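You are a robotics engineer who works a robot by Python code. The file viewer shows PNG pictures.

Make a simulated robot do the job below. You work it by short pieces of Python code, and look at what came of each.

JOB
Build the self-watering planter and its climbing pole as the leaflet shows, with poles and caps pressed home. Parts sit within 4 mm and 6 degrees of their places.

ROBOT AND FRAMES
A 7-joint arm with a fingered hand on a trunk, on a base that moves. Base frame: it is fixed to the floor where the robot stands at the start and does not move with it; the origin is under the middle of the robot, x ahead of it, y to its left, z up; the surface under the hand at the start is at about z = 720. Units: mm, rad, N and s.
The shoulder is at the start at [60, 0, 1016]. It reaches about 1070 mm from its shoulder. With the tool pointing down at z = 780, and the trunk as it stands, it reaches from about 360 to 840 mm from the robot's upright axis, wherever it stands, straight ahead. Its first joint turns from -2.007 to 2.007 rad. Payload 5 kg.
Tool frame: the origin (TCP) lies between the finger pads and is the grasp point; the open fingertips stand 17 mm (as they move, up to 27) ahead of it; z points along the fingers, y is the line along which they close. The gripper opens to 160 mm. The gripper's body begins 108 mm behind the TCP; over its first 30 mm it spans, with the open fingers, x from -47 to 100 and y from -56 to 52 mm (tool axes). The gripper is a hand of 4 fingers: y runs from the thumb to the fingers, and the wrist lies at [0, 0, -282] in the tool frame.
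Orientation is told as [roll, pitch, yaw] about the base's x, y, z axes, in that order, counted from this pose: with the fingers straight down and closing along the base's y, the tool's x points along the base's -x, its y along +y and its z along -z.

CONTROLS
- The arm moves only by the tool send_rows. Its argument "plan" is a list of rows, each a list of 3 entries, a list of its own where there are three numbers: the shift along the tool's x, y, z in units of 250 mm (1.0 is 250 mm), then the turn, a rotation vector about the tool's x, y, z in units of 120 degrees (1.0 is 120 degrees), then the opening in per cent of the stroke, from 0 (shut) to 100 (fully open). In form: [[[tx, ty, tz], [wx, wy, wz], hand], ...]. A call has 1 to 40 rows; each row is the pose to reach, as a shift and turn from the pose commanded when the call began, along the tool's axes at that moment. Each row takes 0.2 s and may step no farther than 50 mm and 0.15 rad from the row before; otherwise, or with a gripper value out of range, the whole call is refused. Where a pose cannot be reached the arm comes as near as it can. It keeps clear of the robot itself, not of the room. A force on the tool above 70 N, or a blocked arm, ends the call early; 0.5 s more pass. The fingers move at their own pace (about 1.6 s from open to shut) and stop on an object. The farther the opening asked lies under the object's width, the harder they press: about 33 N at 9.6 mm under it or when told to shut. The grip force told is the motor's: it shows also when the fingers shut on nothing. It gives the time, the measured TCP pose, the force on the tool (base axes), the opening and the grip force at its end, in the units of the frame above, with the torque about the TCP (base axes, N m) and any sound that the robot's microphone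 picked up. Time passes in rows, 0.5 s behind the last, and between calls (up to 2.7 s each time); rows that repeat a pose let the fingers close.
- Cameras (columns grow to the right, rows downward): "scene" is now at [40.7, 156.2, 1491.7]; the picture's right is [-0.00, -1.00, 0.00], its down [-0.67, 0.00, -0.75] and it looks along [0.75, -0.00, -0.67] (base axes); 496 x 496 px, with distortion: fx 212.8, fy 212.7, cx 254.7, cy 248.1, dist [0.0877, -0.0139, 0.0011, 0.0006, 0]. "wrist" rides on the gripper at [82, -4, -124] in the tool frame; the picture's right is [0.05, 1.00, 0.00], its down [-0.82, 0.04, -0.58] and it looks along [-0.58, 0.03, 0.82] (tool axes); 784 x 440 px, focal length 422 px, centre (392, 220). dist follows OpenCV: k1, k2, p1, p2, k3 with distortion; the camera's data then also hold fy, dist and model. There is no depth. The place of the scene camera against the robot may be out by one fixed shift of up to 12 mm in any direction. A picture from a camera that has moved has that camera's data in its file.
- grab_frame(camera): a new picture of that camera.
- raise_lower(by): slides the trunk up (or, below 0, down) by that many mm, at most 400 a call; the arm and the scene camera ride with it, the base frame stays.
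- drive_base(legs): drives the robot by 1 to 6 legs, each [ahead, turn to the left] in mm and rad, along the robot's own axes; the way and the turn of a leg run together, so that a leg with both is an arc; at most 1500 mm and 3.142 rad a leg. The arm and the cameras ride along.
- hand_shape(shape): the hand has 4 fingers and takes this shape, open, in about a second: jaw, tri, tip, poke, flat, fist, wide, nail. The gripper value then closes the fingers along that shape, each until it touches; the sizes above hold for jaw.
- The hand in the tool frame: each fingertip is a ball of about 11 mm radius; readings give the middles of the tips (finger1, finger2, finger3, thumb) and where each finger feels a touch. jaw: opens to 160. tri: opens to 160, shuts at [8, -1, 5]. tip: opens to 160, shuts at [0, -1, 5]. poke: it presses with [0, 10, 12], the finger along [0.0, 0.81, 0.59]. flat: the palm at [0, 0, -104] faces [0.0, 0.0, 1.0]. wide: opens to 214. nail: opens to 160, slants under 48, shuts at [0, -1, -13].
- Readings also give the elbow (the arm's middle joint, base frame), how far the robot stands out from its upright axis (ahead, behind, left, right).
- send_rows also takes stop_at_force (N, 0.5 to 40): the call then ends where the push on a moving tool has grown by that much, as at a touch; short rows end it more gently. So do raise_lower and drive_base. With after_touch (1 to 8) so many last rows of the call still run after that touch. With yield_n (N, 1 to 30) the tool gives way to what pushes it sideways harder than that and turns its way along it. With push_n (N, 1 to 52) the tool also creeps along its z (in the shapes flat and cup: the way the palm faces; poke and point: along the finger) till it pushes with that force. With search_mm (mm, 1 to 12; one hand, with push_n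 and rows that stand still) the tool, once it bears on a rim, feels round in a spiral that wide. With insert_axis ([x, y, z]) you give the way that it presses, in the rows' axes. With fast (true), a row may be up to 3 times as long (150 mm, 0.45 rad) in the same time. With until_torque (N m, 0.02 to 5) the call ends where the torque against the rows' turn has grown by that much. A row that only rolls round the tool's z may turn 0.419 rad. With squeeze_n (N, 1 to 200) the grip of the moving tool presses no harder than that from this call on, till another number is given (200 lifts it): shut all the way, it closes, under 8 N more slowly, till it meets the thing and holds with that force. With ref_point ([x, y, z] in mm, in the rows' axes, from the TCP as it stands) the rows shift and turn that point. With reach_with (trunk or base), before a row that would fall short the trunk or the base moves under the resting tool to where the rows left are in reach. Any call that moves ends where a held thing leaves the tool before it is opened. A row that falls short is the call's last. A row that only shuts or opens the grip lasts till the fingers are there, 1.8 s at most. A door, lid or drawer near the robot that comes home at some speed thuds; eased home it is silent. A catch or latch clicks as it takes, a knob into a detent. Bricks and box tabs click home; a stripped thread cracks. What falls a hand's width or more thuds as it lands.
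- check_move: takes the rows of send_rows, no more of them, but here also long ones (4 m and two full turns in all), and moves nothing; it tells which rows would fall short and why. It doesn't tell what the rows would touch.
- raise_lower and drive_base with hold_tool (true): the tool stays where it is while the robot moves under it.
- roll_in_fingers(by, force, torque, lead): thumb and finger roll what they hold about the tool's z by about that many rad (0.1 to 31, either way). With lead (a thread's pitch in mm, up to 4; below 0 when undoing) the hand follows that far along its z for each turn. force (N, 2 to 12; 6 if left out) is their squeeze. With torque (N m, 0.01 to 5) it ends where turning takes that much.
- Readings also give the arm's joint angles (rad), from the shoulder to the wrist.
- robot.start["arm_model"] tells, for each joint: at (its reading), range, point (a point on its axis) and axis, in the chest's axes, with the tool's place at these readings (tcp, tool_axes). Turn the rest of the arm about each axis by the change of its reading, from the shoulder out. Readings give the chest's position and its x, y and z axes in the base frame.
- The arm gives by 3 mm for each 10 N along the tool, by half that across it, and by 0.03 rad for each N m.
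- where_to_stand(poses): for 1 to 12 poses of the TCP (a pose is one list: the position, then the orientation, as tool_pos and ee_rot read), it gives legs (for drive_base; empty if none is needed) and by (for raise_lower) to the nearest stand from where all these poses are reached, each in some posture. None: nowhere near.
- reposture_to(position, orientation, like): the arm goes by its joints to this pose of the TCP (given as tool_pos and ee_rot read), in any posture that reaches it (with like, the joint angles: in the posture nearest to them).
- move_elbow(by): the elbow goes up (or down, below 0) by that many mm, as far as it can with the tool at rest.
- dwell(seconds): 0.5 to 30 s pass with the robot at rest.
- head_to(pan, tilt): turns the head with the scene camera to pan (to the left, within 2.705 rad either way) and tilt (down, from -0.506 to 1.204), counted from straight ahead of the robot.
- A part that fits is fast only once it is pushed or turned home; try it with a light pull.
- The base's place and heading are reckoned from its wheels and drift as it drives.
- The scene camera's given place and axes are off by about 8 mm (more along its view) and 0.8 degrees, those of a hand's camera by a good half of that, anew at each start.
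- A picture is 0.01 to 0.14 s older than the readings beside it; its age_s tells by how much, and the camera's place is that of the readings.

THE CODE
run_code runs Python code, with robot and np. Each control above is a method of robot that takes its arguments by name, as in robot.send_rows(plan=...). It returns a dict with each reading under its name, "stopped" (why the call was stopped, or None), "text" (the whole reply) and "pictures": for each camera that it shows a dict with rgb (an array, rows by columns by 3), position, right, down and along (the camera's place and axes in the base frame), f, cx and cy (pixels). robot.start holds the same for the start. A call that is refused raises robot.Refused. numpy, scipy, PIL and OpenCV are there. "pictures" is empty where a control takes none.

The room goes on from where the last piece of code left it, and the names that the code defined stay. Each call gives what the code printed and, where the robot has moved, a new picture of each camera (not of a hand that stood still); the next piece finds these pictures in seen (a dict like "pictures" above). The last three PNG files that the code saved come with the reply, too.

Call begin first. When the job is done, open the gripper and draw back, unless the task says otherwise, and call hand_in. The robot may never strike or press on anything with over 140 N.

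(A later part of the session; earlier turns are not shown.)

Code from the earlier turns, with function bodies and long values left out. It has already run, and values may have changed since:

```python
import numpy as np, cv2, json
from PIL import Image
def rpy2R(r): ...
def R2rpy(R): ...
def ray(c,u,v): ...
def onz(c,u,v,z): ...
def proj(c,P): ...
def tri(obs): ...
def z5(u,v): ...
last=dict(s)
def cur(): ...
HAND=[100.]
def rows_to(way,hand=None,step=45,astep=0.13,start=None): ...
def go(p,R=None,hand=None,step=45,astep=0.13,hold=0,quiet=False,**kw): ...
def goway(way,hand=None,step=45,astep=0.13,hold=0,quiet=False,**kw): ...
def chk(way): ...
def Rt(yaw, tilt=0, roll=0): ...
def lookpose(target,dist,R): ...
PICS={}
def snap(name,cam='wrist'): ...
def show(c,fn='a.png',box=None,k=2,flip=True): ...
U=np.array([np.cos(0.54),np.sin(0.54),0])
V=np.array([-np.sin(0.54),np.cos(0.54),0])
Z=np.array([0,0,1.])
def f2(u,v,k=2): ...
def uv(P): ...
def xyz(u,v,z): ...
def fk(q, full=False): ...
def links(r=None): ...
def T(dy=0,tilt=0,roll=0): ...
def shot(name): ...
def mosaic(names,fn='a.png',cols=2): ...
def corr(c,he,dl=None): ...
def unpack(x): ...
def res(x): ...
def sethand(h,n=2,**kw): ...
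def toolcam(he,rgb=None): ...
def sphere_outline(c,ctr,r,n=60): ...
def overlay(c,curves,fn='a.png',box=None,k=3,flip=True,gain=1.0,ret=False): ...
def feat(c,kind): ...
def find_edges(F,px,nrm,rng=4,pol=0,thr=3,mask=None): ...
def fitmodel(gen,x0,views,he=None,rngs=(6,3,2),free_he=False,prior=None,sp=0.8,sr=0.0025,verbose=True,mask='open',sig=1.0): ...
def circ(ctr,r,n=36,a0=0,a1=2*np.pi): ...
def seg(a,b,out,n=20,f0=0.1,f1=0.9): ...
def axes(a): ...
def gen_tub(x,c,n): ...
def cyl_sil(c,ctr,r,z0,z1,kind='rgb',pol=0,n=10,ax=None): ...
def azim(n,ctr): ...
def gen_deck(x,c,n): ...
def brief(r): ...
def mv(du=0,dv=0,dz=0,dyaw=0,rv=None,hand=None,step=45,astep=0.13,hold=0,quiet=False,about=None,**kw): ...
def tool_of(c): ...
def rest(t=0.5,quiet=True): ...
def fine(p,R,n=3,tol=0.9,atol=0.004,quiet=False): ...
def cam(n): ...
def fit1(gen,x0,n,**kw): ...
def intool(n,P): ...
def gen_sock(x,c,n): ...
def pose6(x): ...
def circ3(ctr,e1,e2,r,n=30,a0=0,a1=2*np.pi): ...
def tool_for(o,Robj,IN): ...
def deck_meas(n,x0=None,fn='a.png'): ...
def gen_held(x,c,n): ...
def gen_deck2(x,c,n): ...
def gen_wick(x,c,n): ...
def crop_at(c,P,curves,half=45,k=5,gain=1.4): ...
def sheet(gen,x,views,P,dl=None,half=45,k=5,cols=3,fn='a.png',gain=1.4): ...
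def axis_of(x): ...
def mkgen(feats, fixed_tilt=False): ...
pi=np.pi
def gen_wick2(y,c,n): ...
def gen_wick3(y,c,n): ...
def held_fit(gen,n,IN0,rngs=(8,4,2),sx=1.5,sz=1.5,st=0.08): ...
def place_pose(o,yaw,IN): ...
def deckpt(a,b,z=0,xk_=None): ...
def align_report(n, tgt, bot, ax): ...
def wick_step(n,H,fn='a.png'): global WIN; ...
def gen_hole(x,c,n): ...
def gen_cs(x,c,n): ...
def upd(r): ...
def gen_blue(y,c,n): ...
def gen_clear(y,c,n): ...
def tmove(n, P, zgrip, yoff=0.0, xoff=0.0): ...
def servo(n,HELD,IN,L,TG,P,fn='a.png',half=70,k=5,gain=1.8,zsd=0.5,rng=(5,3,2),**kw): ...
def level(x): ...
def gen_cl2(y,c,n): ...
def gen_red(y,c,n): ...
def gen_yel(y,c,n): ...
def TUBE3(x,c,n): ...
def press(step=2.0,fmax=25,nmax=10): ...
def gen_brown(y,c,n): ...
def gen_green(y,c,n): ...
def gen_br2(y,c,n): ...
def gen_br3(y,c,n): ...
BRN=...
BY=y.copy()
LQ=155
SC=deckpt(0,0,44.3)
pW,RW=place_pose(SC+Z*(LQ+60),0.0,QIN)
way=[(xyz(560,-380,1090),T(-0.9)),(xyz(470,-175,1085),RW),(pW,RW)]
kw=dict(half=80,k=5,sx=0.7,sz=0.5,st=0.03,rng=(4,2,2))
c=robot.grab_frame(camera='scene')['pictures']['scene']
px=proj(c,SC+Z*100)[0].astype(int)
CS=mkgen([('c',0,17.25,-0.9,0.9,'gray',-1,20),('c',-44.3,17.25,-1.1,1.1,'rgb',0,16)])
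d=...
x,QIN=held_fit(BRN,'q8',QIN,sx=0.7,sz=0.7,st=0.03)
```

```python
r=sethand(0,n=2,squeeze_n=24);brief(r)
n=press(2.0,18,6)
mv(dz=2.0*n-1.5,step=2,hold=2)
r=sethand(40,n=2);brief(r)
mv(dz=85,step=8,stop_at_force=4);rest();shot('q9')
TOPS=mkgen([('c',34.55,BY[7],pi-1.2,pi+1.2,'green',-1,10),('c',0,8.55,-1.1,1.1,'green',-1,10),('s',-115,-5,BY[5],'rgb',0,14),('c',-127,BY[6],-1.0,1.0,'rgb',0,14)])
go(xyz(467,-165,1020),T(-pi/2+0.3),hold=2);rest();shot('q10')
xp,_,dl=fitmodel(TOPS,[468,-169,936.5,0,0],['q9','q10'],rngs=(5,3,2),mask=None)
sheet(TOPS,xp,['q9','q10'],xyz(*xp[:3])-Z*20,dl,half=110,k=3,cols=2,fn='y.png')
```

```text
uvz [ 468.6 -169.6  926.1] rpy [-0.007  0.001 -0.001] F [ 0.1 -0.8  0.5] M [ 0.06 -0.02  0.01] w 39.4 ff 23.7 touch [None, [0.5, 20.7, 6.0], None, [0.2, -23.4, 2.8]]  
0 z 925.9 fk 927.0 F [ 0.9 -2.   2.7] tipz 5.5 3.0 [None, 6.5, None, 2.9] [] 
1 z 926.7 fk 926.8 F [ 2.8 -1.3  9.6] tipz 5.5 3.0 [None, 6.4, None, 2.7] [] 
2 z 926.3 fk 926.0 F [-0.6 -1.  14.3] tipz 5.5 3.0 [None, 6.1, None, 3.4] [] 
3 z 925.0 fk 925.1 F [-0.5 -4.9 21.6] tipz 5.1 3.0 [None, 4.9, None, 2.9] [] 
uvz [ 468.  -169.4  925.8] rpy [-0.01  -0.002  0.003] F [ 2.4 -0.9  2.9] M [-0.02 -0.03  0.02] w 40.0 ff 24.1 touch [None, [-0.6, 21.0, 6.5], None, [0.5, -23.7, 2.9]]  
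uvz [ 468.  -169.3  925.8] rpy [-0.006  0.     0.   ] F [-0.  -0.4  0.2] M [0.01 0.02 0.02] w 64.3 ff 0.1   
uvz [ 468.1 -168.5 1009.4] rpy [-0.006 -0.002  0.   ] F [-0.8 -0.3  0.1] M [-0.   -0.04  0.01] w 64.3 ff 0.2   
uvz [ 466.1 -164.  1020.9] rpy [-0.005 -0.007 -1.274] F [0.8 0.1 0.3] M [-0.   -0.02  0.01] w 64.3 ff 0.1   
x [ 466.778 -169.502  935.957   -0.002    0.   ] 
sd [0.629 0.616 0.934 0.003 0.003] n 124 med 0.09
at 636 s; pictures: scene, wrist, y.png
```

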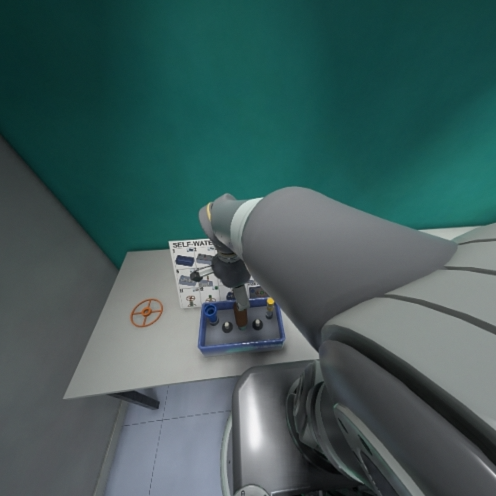

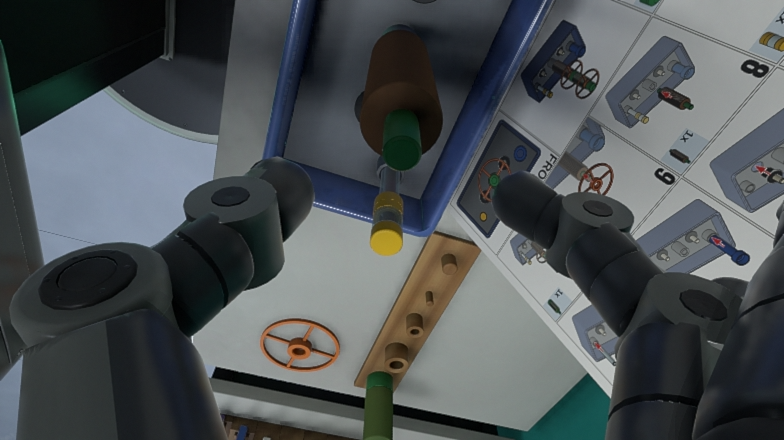

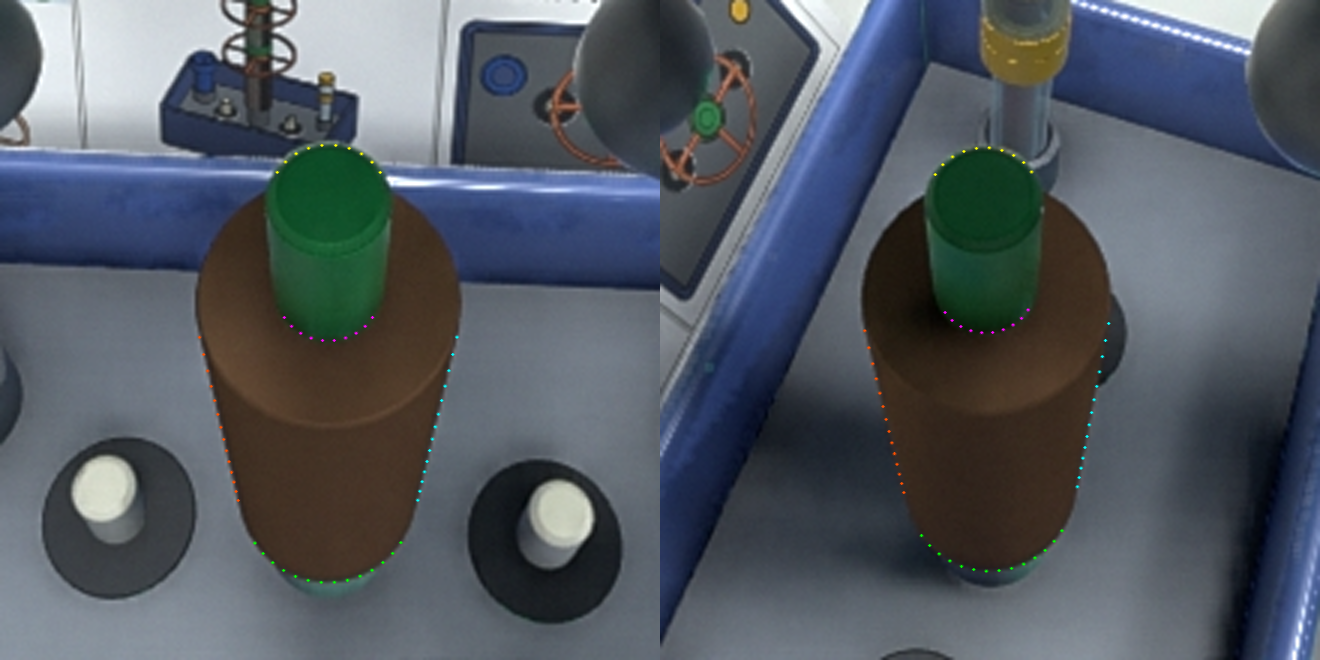

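```python
def gen_wheel(y,c,n):
    u,v,zh,rh,rbo,zr,ro,ri,ang,sw,zs=y;o=[u,v,0]
    res=mkgen([('c',zh,rh,pi-1.3,pi+1.3,'orange',-1,12),('c',zh,rbo,-1.3,1.3,'gray',1,10),('c',zr,ro,pi-1.2,pi+1.2,'orange',-1,14),('c',720.6,ro,-1.2,1.2,'orange',-1,14),('c',zr,ri,-1.2,1.2,'orange',1,14)])(o,c,n)
    for k in range(4):
        e1,e2=axes(ang+k*pi/2);b=xyz(u,v,zs)
        for sg in (1,-1): res.append((*seg(b+e1*26+e2*sg*sw,b+e1*48+e2*sg*sw,e2*sg,5,0,1),'orange',-1))
    return res
yw,_,dl=fitmodel(gen_wheel,[480.2,-645.2,735,16,9.5,725.5,58,53,0.0,2,724],['c5','c6','c7','c8','q1','q4'],rngs=(4,3,2),mask=None)
sheet(gen_wheel,yw,['c5','q4'],xyz(480.2,-645.2,725),dl,half=90,k=4,cols=2,fn='y.png')
```

```text
x [ 477.666 -647.526  730.436   18.316   10.47   722.831   61.474   56.54    -0.135    2.652  720.833] 
sd [0.596 0.544 1.068 0.397 0.348 1.133 0.356 0.166 0.002 0.075 0.807] n 613 med 0.09
at 636 s; pictures: y.png
```

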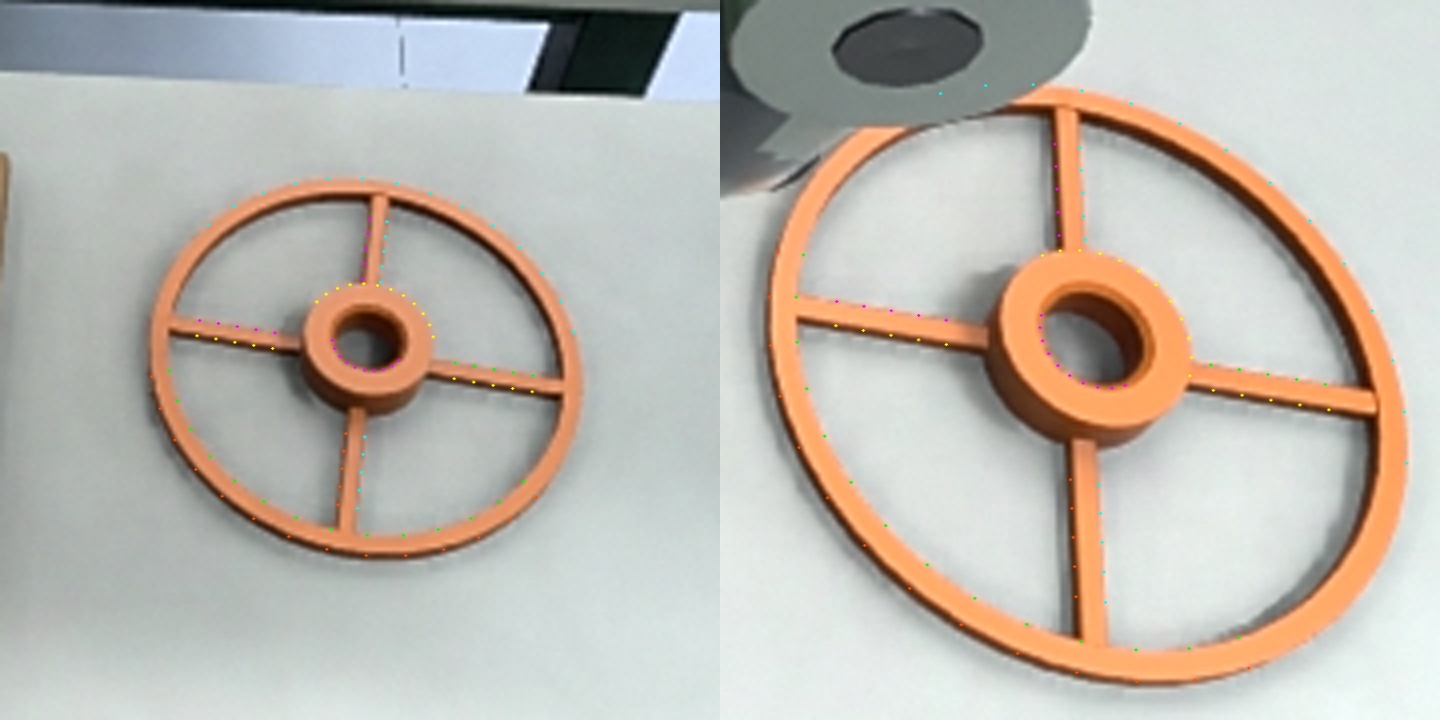

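```python
sethand(100,n=1);upd(robot.hand_shape(shape='jaw'))
PW=xyz(479,-646.5,0)
go(xyz(480,-300,1060),T(-pi/2),hold=1)
go(xyz(470,-540,900),T(-pi/2),hold=1);print(links())
chk([(xyz(470,-570,810),T(-pi/2,0.2))])
go(xyz(470,-570,810),T(-pi/2,0.2),hold=2);rest();shot('v1');print(links(),last['joint angles'])
go(xyz(475,-640,900),T(-2.3,0.0),hold=1)
go(xyz(470,-650,860),T(-pi,0.0),hold=2);rest();shot('v2');print(links(),last['joint angles'])
go(xyz(475,-660,840),T(-4.06,0.0),hold=2);rest();shot('v3');print(links(),last['joint angles'])
yw,_,dl=fitmodel(gen_wheel,[479,-646.5,734,18,10.4,725,61,56.3,-0.135,2.6,723],['v1','v2','v3','c8','c5'],rngs=(5,3,2),mask=None)
sheet(gen_wheel,yw,['v1','v3'],PW+Z*725,dl,half=130,k=3,cols=2,fn='y.png')
```

```text
uvz [ 483.1 -300.3 1061.1] rpy [ 0.006  0.004 -1.568] F [-0.1 -0.4 -0.1] M [ 0.01  0.   -0.02] w 159.8 ff 0.1   
uvz [ 468.5 -535.4  898.6] rpy [-0.004  0.    -1.568] F [-0.4 -0.5 -0.4] M [ 0.03 -0.02 -0.02] w 159.8 ff 0.1   
[array([ 177.057, -333.848, 1111.088]), array([ 256.013, -401.202, 1485.888]), array([ 469.91 , -534.642, 1181.589]), array([ 468.82 , -534.477,  899.892])]
every row is in reach
fingertips at the last pose, as now bent (base frame): [[760.0, -182.0, 798.0], [775.0, -208.0, 804.0], [790.0, -233.0, 811.0], [618.0, -301.0, 806.0]]
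uvz [ 469.  -573.8  811.4] rpy [ 0.002 -0.205 -1.575] F [0.5 0.7 0. ] M [0.04 0.01 0.02] w 159.8 ff 0.2   
[array([ 176.989, -333.571, 1110.794]), array([ 344.843, -421.067, 1450.506]), array([ 469.544, -515.996, 1087.742]), array([ 470.038, -573.373,  811.948])] [0.48, 0.407, -0.105, 2.431, -0.667, 0.272, -0.038]
uvz [ 472.2 -643.8  900.2] rpy [-0.007  0.002 -2.301] F [ 0.1 -0.1  0.1] M [ 0.03  0.01 -0.01] w 159.8 ff 0.1   
uvz [ 470.5 -648.5  858.7] rpy [ 0.    -0.004 -3.138] F [-0.4 -0.1  0. ] M [-0.01  0.03 -0.02] w 159.8 ff 0.0   
[array([ 176.937, -333.659, 1110.9  ]), array([ 314.317, -460.96 , 1451.752]), array([ 471.879, -648.15 , 1141.474]), array([ 471.465, -648.698,  859.775])] [0.747, 0.401, -0.103, 2.176, -0.099, 0.658, 0.518]
uvz [ 474.9 -659.6  839.4] rpy [0.    0.    2.222] F [-0.1 -0.2 -0.1] M [ 0.01 -0.03  0.  ] w 159.8 ff 0.0   
[array([ 176.938, -333.657, 1111.094]), array([ 348.912, -456.278, 1437.635]), array([ 476.051, -658.408, 1122.772]), array([ 475.876, -658.164,  841.072])] [0.586, 0.476, -0.297, 2.147, 0.094, 0.641, 1.274]
x [ 478.782 -646.24   733.982   17.928   11.058  725.647   61.146   56.21    -0.135    2.529  723.943] 
sd [0.454 0.446 0.707 0.226 0.196 0.709 0.232 0.16  0.002 0.059 0.611] n 479 med 0.12
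at 650 s; pictures: scene, wrist, y.png
```

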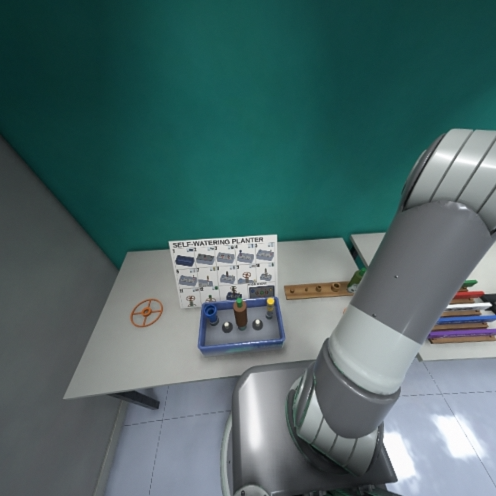

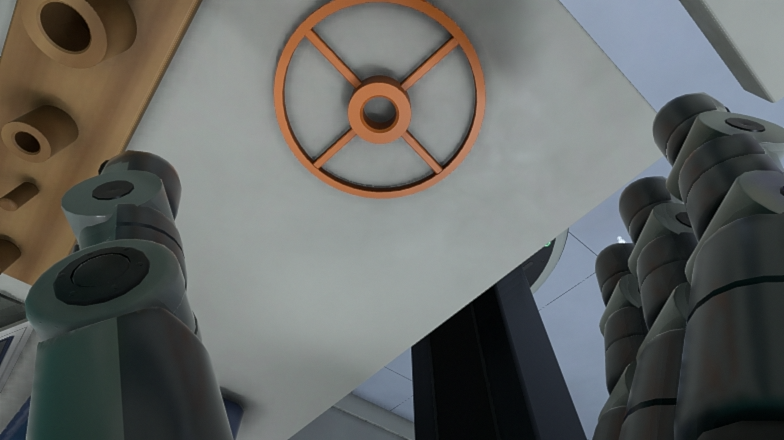

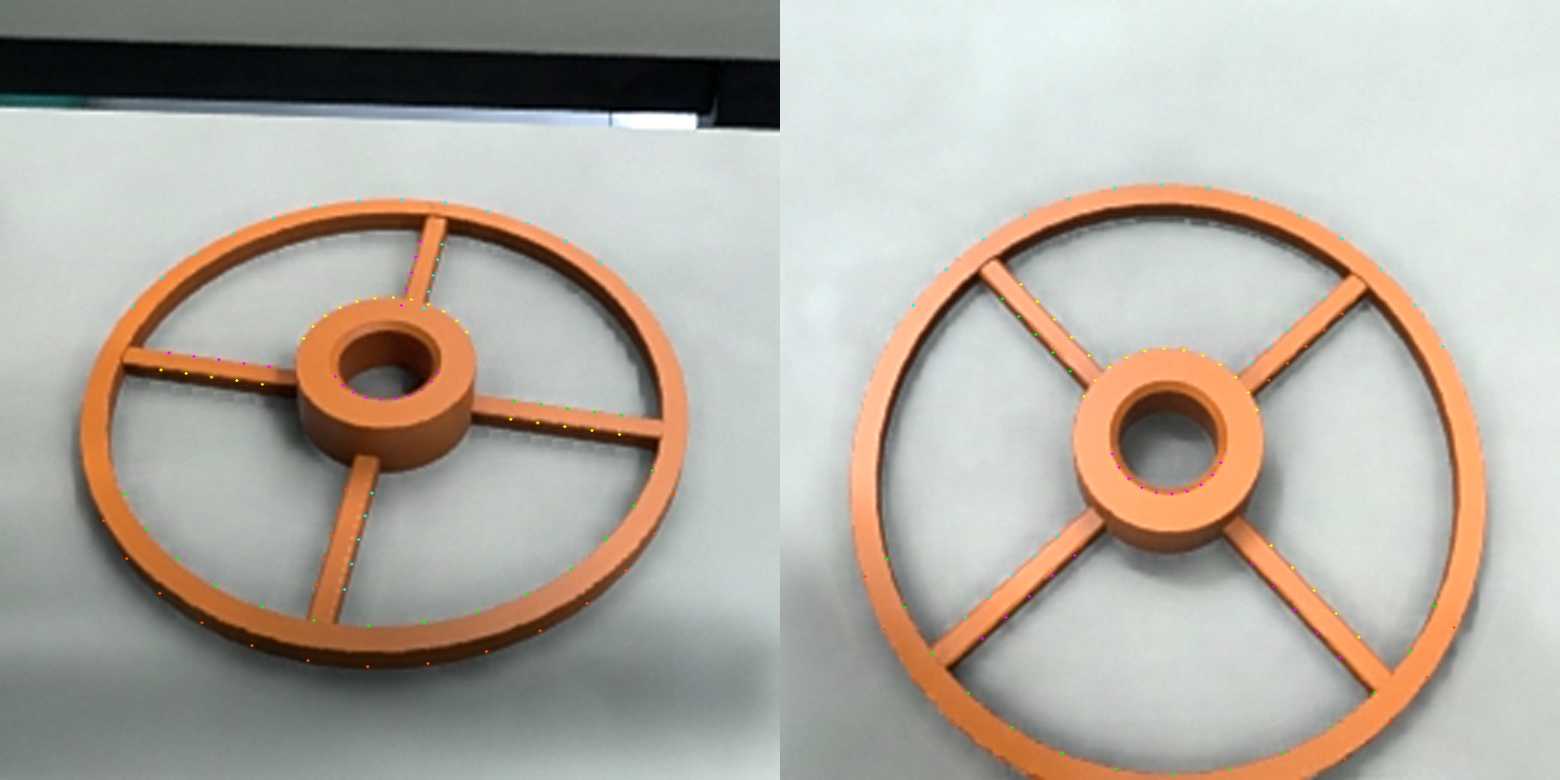

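```python
WY0=yw.copy();YAW=-0.135+pi/4-1.5*pi
upd(robot.hand_shape(shape='nail'));r=sethand(28.5,n=2);brief(r);print(r['fingertips'])
PW=xyz(yw[0],yw[1],0)
go(PW+Z*755,T(YAW),step=12,hold=1,stop_at_force=3);fine(PW+Z*755,T(YAW));shot('v4');print(last['fingertips'],last['joint angles'])
def gen_wh(x,c,n,rim=True):
    # x: u,v,z (hub top centre), tilt u, tilt v, spoke angle
    o=xyz(*x[:3]);ax=axis_of(x);e0=axes(x[5])[0];e0=e0-ax*(e0@ax);e0/=np.linalg.norm(e0);f0=np.cross(ax,e0)
    res=mkgen([('c',0,17.93,pi-1.1,pi+1.1,'orange',-1,12),('c',0,11.06,-1.3,1.3,'gray',1,12),('c',-8.33,61.15,pi-0.7,pi+0.7,'orange',-1,14),('c',-13.4,61.15,-0.9,0.9,'orange',-1,16),('c',-8.33,56.2,-0.6,0.6,'orange',1,12)])(x[:5],c,n)
    for k in range(4):
        e1=e0*np.cos(k*pi/2)+f0*np.sin(k*pi/2);e2=np.cross(ax,e1);b=o-ax*10.04
        for sg in (1,-1): res.append((*seg(b+e1*30+e2*sg*2.53,b+e1*52+e2*sg*2.53,e2*sg,5,0,1),'orange',-1))
    return res
x=fit1(gen_wh,[yw[0],yw[1],734,0,0,-0.135],'v4',rngs=(6,3,2),prior=lambda x:np.r_[(x[2]-734)/0.7,x[3]/0.003,x[4]/0.003]);print(intool('v4',xyz(*x[:3])))
overlay(cam('v4'),[g[0] for g in gen_wh(x,cam('v4'),'v4')],'y.png',box=(150,0,650,330),k=2.5,gain=1.3)
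```

```text
uvz [ 474.9 -659.5  839.5] rpy [ 0.    -0.001  2.221] F [ 0.4  0.  -0.8] M [0.03 0.01 0.01] w 47.3 ff 0.0   
[[28.8, 118.6, -9.6], [-0.4, 33.4, -12.4], [-30.2, 118.0, -8.9], [0.4, -36.5, -12.8]]
uvz [ 478.3 -646.6  753.8] rpy [ 0.    -0.001  2.221] F [-0.8  0.4  0.5] M [ 0.03  0.01 -0.02] w 47.1 ff 0.1   
uvz [ 479.5 -645.8  754.8] rpy [ 0.    -0.001  2.221] F [-0.5  0.4  0.6] M [-0.    0.01  0.01] w 47.1 ff 0.1   
[[30.3, 125.3, -14.8], [-0.4, 33.4, -12.4], [-29.7, 118.7, -9.9], [0.3, -36.1, -13.7]] [0.635, 0.661, -0.206, 2.15, 0.258, 0.417, 1.267]
x [ 479.274 -646.738  735.339    0.001   -0.001   -0.137] 
sd [0.109 0.094 0.229 0.003 0.003 0.002] n 91 med 0.22
[ 0.908  1.002 20.618]
at 661 s; pictures: scene, wrist, y.png
```

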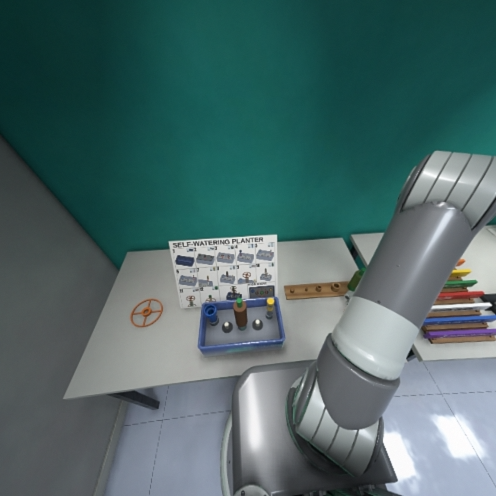

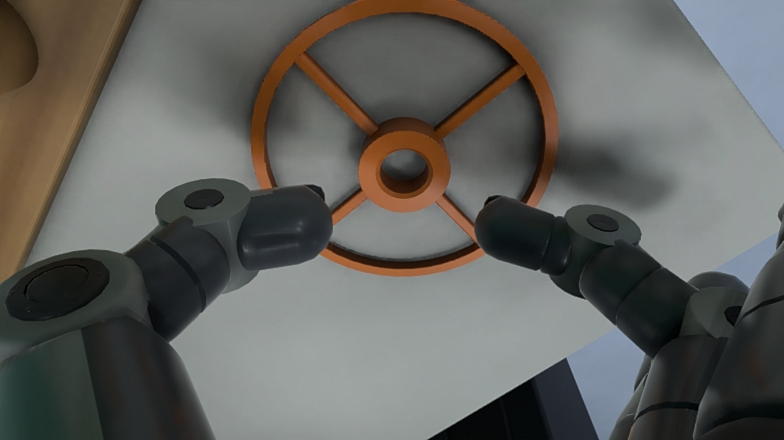

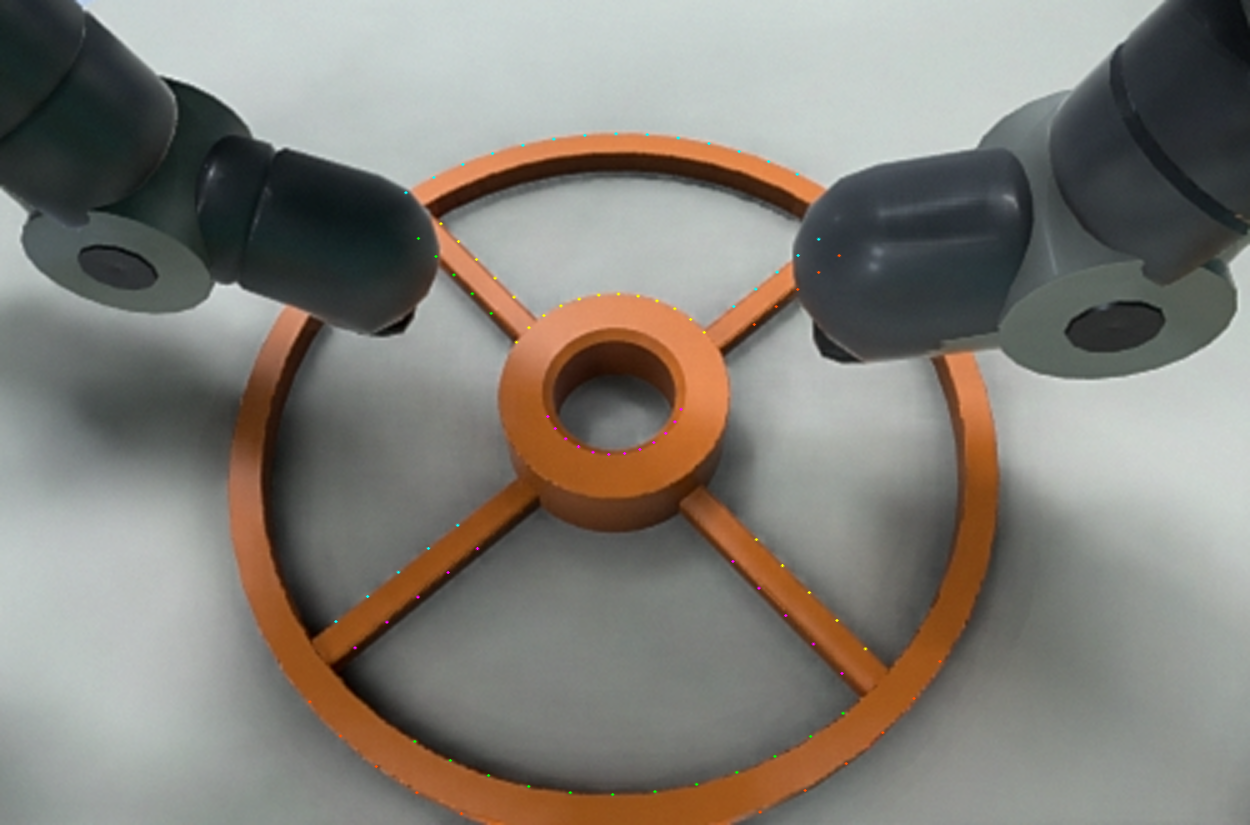

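```python
d=tmove('v4',xyz(*x[:3]),20.6);mv(0.7*d[0],0.7*d[1],-20,step=4,stop_at_force=2.5,hold=1)
r=mv(dz=-18,step=1,stop_at_force=2);rest(quiet=False);print(last['fingertips']);shot('v5')
x=fit1(gen_wh,[yw[0],yw[1],734,0,0,-0.135],'v5',rngs=(6,3,2),prior=lambda x:np.r_[(x[2]-734)/1.5,x[3]/0.01,x[4]/0.01]);print(intool('v5',xyz(*x[:3])))
overlay(cam('v5'),[g[0] for g in gen_wh(x,cam('v5'),'v5')],'y.png',box=(150,20,650,350),k=2.5,gain=1.5)
```

```text
uvz [ 480.3 -647.6  737.6] rpy [-0.001  0.008  2.224] F [-0.4 -0.  -1.4] M [-0.02 -0.01  0.01] w 47.1 ff 0.0   
uvz [ 480.3 -647.5  719.3] rpy [-0.001  0.006  2.225] F [ 0.3 -0.2  0. ] M [0.   0.   0.01] w 47.7 ff 0.1   STOP stopped in row 18: the force on the tool changed by as much as was asked; the commanded pose now lies on the r
uvz [ 480.1 -647.7  719.7] rpy [0.003 0.008 2.225] F [ 0.6 -0.4  0.5] M [-0.    0.06  0.03] w 47.7 ff 0.1   
[[30.3, 125.3, -14.8], [-0.4, 33.4, -12.4], [-30.4, 119.7, -11.3], [0.3, -36.1, -13.7]]
x [ 478.907 -646.252  735.658    0.002    0.      -0.134] 
sd [0.109 0.091 0.194 0.004 0.004 0.003] n 97 med 0.25
[ -1.413  -0.742 -15.707]
at 668 s; pictures: scene, wrist, y.png
```

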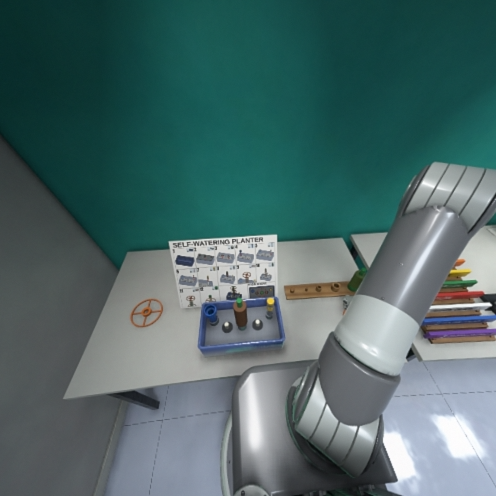

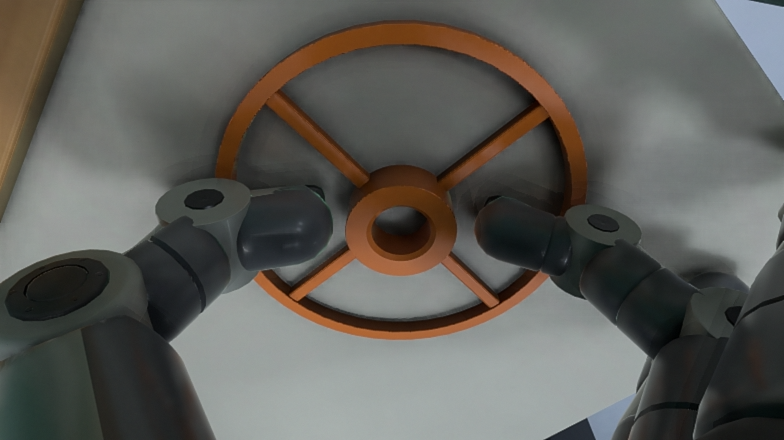

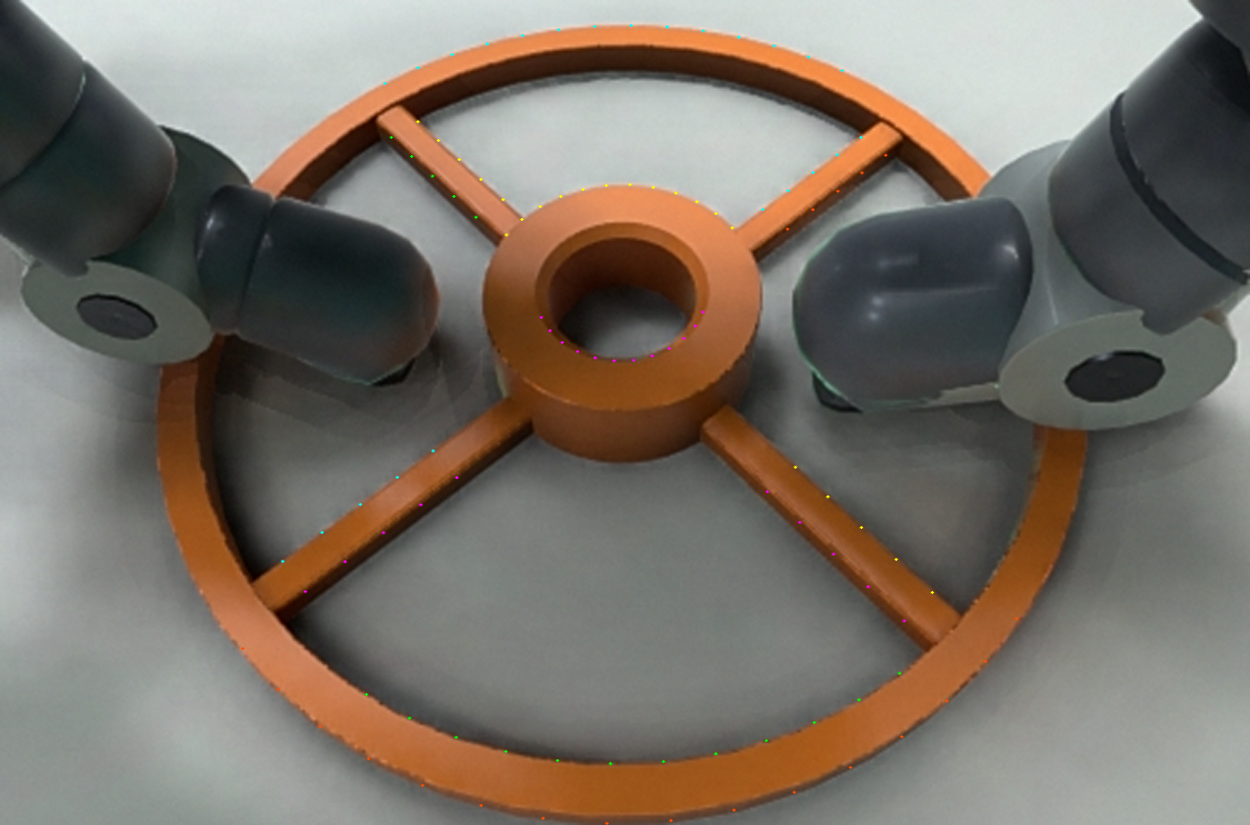

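```python
d=tmove('v5',xyz(*x[:3]),-15.7,xoff=-0.3);print(d)
mv(0.8*d[0],0.8*d[1],1.0,hold=1,quiet=True)
r=upd(robot.send_rows(plan=[[[0,0,0],[0,0,0],28.5]]*4,push_n=3));brief(r)
HAND[0]=0
r=upd(robot.send_rows(plan=[[[0,0,0],[0,0,0],0.]]*8,push_n=3,squeeze_n=8));brief(r);print(r['fingertips'])
shot('v6')
mv(dz=24,step=6,hold=2);rest(1.0,quiet=False);print(last['fingertips']);shot('v7')
def wheel_meas(n,x0,fn='y.png',gen=None):
    gen=gen or gen_wh
    x=fit1(gen,x0,n,rngs=(10,5,3,2));pt,Rl=tool_of(PICS[n]);ax=axis_of(x)
    IN=(Rl.T@(xyz(*x[:3])-pt),Rl.T@ax,Rl.T@axes(x[5])[0]);print('in tool',IN)
    if fn: overlay(cam(n),[g[0] for g in gen(x,cam(n),n)],fn,box=(150,0,650,350),k=2.2,gain=1.5)
    return x,IN
pt,Rl=tool_of(PICS['v7']);x,WHIN=wheel_meas('v7',[*uv(pt+Rl@np.array([0,0,-15.5])),0,0,-0.135])
```

```text
[-0.089  1.335 -0.004]
uvz [ 481.1 -646.4  718.9] rpy [0.    0.008 2.223] F [-0.7  0.3  2.8] M [ 0.01  0.02 -0.02] w 47.5 ff 0.1 touch [None, [-4.6, 27.0, -1.0], None, [-0.2, -59.2, -7.6]]  
uvz [ 478.2 -648.3  720.2] rpy [0.021 0.011 2.221] F [-1.8 -2.1  6.1] M [-0.48  0.56 -0.05] w 30.4 ff 8.0 touch [[29.9, 113.2, 3.2], [-0.1, 17.4, -12.7], [-30.4, 112.8, 2.2], [-0.5, -17.5, -14.1]]  
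[[30.4, 112.7, -5.7], [0.4, 25.0, -11.7], [-29.8, 114.2, -6.5], [0.1, -28.0, -13.7]]
uvz [ 480.1 -647.3  741.5] rpy [-0.002  0.009  2.226] F [-0.7 -0.3  0.1] M [-0.01 -0.01  0.01] w 29.6 ff 7.9 touch [None, [-0.4, 17.5, -11.3], None, [0.1, -17.8, -13.5]]  
uvz [ 480.1 -647.3  741.4] rpy [-0.002  0.009  2.224] F [-0.2 -0.1 -0.3] M [0.03 0.02 0.01] w 29.6 ff 8.1 touch [None, [0.1, 17.1, -11.9], None, [-0.4, -17.6, -14.1]]  
[[29.6, 94.5, 3.4], [0.4, 25.0, -11.7], [-29.6, 93.7, 3.7], [0.2, -29.5, -14.4]]
x [ 479.503 -645.183  758.214   -0.003    0.005   -0.137] 
sd [0.103 0.093 0.19  0.005 0.004 0.003] n 92 med 0.18
in tool (array([ -0.746,  -0.27 , -16.556]), array([ 0.003,  0.   , -1.   ]), array([ 0.71 , -0.704,  0.006]))
at 674 s; pictures: scene, wrist, y.png
```

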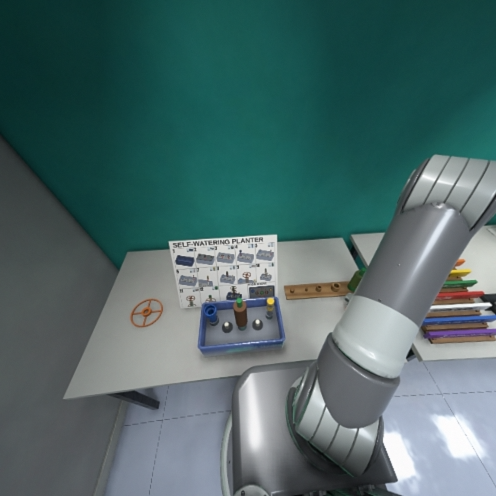

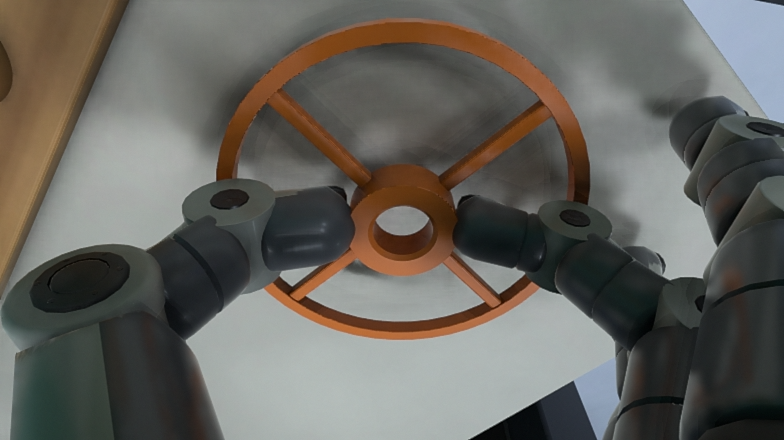

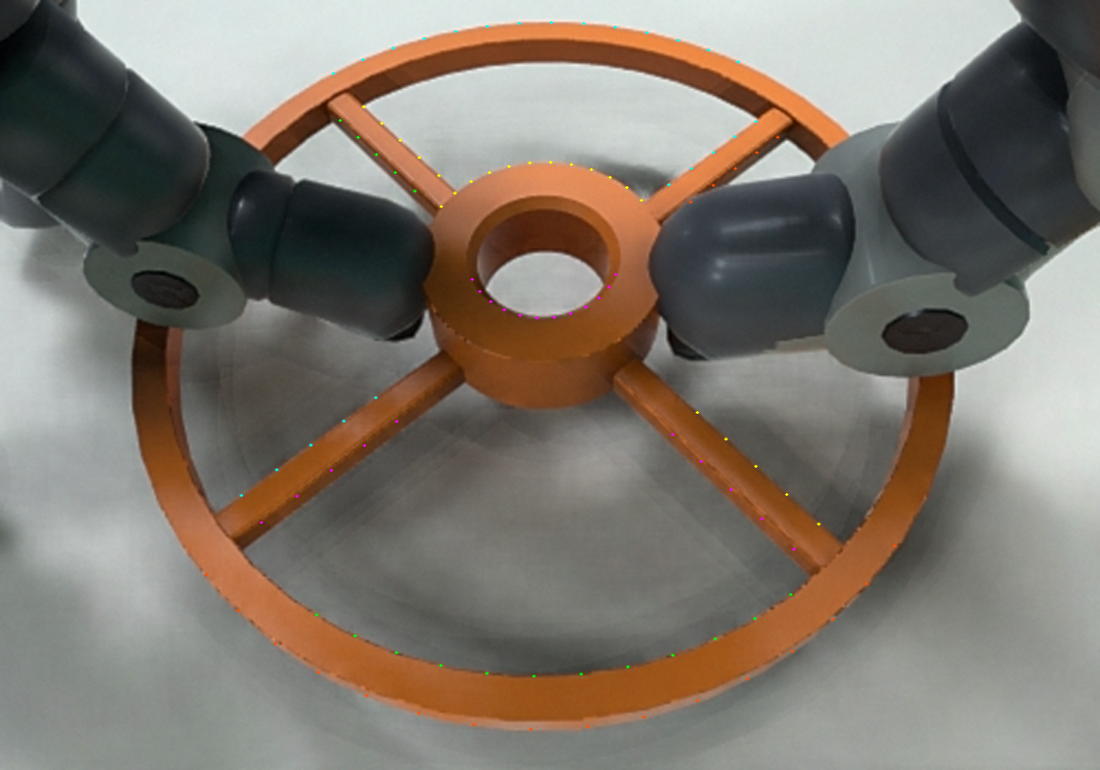

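```python
go(xyz(480,-640,960),T(YAW),step=20,hold=1)
go(xyz(490,-520,1030),T(YAW+1.7),step=20,astep=0.09,hold=1);print(links(),last['joint angles'],last['fingertips'])
SP1=xyz(467.3,-169.4,936.3)
def wheel_pose(o,IN,yaw0,want):
    p,R=place_pose(o,yaw0,IN);e=uv(R@IN[2]);err=(np.arctan2(e[1],e[0])-want+pi/4)%(pi/2)-pi/4
    return place_pose(o,yaw0-err,IN)
pW,RW=wheel_pose(SP1+Z*(34.5+13.4+30),WHIN,-0.78,0.006)
chk([(xyz(480,-300,1040),RW),(pW,RW),(pW-Z*66,RW)])
goway([(xyz(480,-300,1040),RW),(pW,RW)],step=20,astep=0.09,hold=2);fine(pW,RW);print(links(),last['joint angles']);shot('v8')
pt,Rl=tool_of(PICS['v8']);x,WHIN=wheel_meas('v8',[*uv(pt+Rl@WHIN[0]),0,0,0.006])
```

```text
uvz [ 479.7 -639.6  959.7] rpy [0.002 0.    2.224] F [ 0.1 -0.4 -0.2] M [ 0.02 -0.01 -0.01] w 29.6 ff 8.4 touch [None, [-0.7, 17.3, -11.8], None, [-0.2, -18.1, -13.5]]  
uvz [ 490.4 -519.5 1032.7] rpy [ 0.     0.    -2.367] F [-0.4 -0.3  0. ] M [-0.02  0.02  0.01] w 29.6 ff 8.4 touch [None, [-0.4, 16.5, -12.3], None, [0.1, -17.5, -14.2]]  
[array([ 176.732, -333.415, 1111.112]), array([ 188.057, -346.786, 1499.619]), array([ 491.397, -519.611, 1314.51 ]), array([ 491.839, -519.215, 1032.811])] [0.298, -0.061, -0.25, 2.218, -0.33, 1.152, -0.033] [[29.6, 94.5, 3.4], [0.4, 25.0, -11.7], [-29.6, 93.7, 3.7], [0.2, -29.5, -14.4]]
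every row is in reach
fingertips at the last pose, as now bent (base frame): [[481.0, 195.0, 927.0], [494.0, 120.0, 943.0], [539.0, 180.0, 927.0], [482.0, 68.0, 945.0]]
uvz [ 466.6 -168.5  996.9] rpy [ 0.003  0.006 -0.78 ] F [ 0.7  0.9 -0.2] M [-0.02  0.    0.  ] w 29.6 ff 8.2 touch [None, [0.1, 17.8, -12.1], None, [0.0, -17.4, -13.7]]  
uvz [ 467.  -168.4  998.4] rpy [-0.002  0.002 -0.772] F [-0.6  0.4 -0.6] M [0.01 0.01 0.02] w 30.3 ff 7.8 touch [None, [0.1, 15.5, -12.1], None, [-0.3, -17.9, -14.4]]  
[array([ 176.953, -333.427, 1111.1  ]), array([ 178.307, -323.667, 1499.88 ]), array([ 467.716, -167.709, 1280.64 ]), array([ 467.297, -167.764,  998.941])] [-0.258, -0.089, 0.229, 2.346, -0.25, 1.033, -0.586]
x [ 466.812 -169.662 1013.648   -0.017   -0.004    0.021] 
sd [0.109 0.119 0.262 0.005 0.006 0.003] n 92 med 0.26
in tool (array([ -0.971,  -0.58 , -15.866]), array([ 0.011, -0.016, -1.   ]), array([-0.702,  0.712, -0.002]))
at 690 s; pictures: scene, wrist, y.png
```

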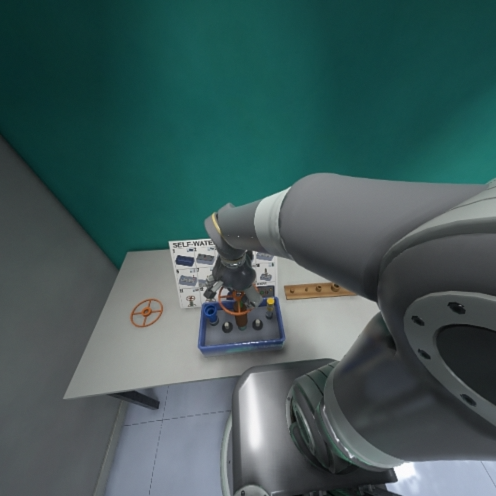

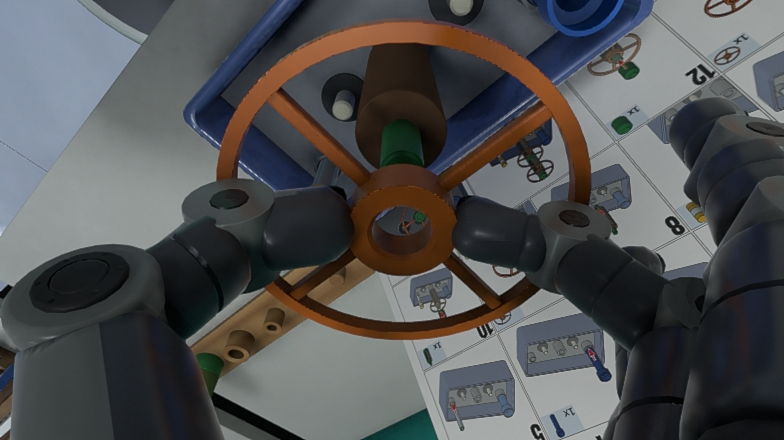

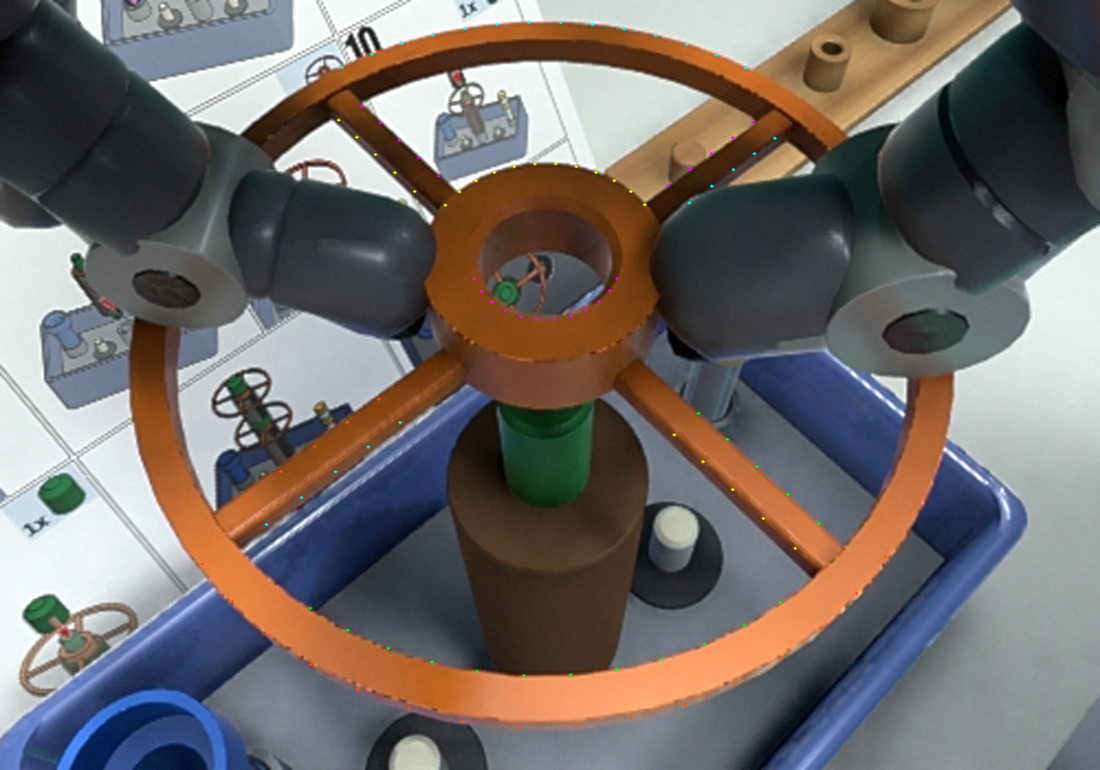

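```python
SHO=mkgen([('c',0,8.55,-1.1,1.1,'green',-1,14),('s',-50,-3,BY[5],'rgb',0,10)])
def wheel_servo(n,P,TG,fn='y.png'):
    global WHIN
    shot(n);pt,Rl=tool_of(PICS[n]);e=uv(Rl@WHIN[2]);a0=(np.arctan2(e[1],e[0])+pi/4)%(pi/2)-pi/4;a=Rl@WHIN[1]
    x=fit1(gen_wh,[*uv(pt+Rl@WHIN[0]),a@U,a@V,a0],n,rngs=(4,2,2),verbose=False);ax=axis_of(x)
    WHIN=(Rl.T@(xyz(*x[:3])-pt),Rl.T@ax,Rl.T@axes(x[5])[0])
    xh=fit1(TG,uv(P),n,rngs=(5,3,2),prior=lambda x:np.r_[(x[2]-P[2])/0.5,(x[:2]-uv(P)[:2])/4],verbose=False)
    print('wheel',x,WHIN[0],'pole',xh);d=uv(xyz(*xh)-(xyz(*x[:3])-13.4*ax));print('d',d)
    if fn: overlay(cam(n),[g[0] for g in gen_wh(x,cam(n),n)+TG(xh,cam(n),n)],fn,box=(280,30,530,300),k=3,gain=1.7)
    return d,x
d,x=wheel_servo('v8',SP1,SHO)
mv(d[0],d[1],d[2]+34.5+6,dyaw=0.006-x[5],step=5,stop_at_force=2,hold=1);rest()
for i in range(3):
    d,x=wheel_servo('v9',SP1,SHO)
    if np.hypot(d[0],d[1])<0.7: break
    mv(0.8*d[0],0.8*d[1],0,hold=1,quiet=True);rest()
if np.hypot(d[0],d[1])<1.2:
    r=mv(dz=d[2]-3,step=1.5,stop_at_force=2.5);rest(quiet=False);shot('v10')
    pt,Rl=tool_of(PICS['v10']);x,_=wheel_meas('v10',[*uv(pt+Rl@WHIN[0]),0,0,0.006],'n.png')
```

```text
wheel [ 466.804 -169.656 1013.672   -0.017   -0.004    0.021] [ -0.962  -0.581 -15.889] pole [ 467.478 -169.127  936.321]
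d [  0.442   0.469 -63.953]
uvz [ 466.6 -167.5  974. ] rpy [-0.004  0.002 -0.789] F [-0.8 -0.6 -1.6] M [0.03 0.01 0.02] w 30.3 ff 8.0 touch [None, [0.2, 15.7, -12.1], None, [-0.5, -18.2, -14.3]]  
wheel [ 465.801 -168.515  991.176   -0.013   -0.003    0.003] [ -0.897  -0.545 -16.066] pole [ 467.388 -169.472  936.37 ]
d [  1.407  -0.997 -41.407]
wheel [ 467.619 -171.145  991.875   -0.011   -0.006    0.   ] [ -0.866  -0.491 -16.349] pole [ 467.302 -171.18   936.443]
d [ -0.461  -0.12  -42.034]
uvz [ 468.6 -167.9  932. ] rpy [-0.004  0.002 -0.789] F [-0.9 -0.4  1.7] M [-0.03 -0.01 -0.01] w 30.5 ff 8.5 touch [None, [-0.4, 15.8, -12.6], None, [-0.2, -17.7, -13.4]]  STOP stopped in row 31: the force on the tool changed by as much as was asked; the commanded pose now lies on the r
uvz [ 468.9 -170.   933.7] rpy [-0.004  0.002 -0.789] F [-0.9  0.4  0.7] M [-0.01  0.01  0.04] w 30.5 ff 8.7 touch [None, [-0.1, 17.1, -11.6], None, [0.2, -18.0, -14.1]]  
x [ 468.448 -170.392  950.479   -0.002   -0.007   -0.003] 
sd [0.101 0.106 0.198 0.005 0.006 0.003] n 94 med 0.24
in tool (array([ -0.697,  -0.395, -16.886]), array([-0.002, -0.009, -1.   ]), array([-0.708,  0.707, -0.003]))
at 701 s; pictures: scene, wrist, y.png, n.png
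```

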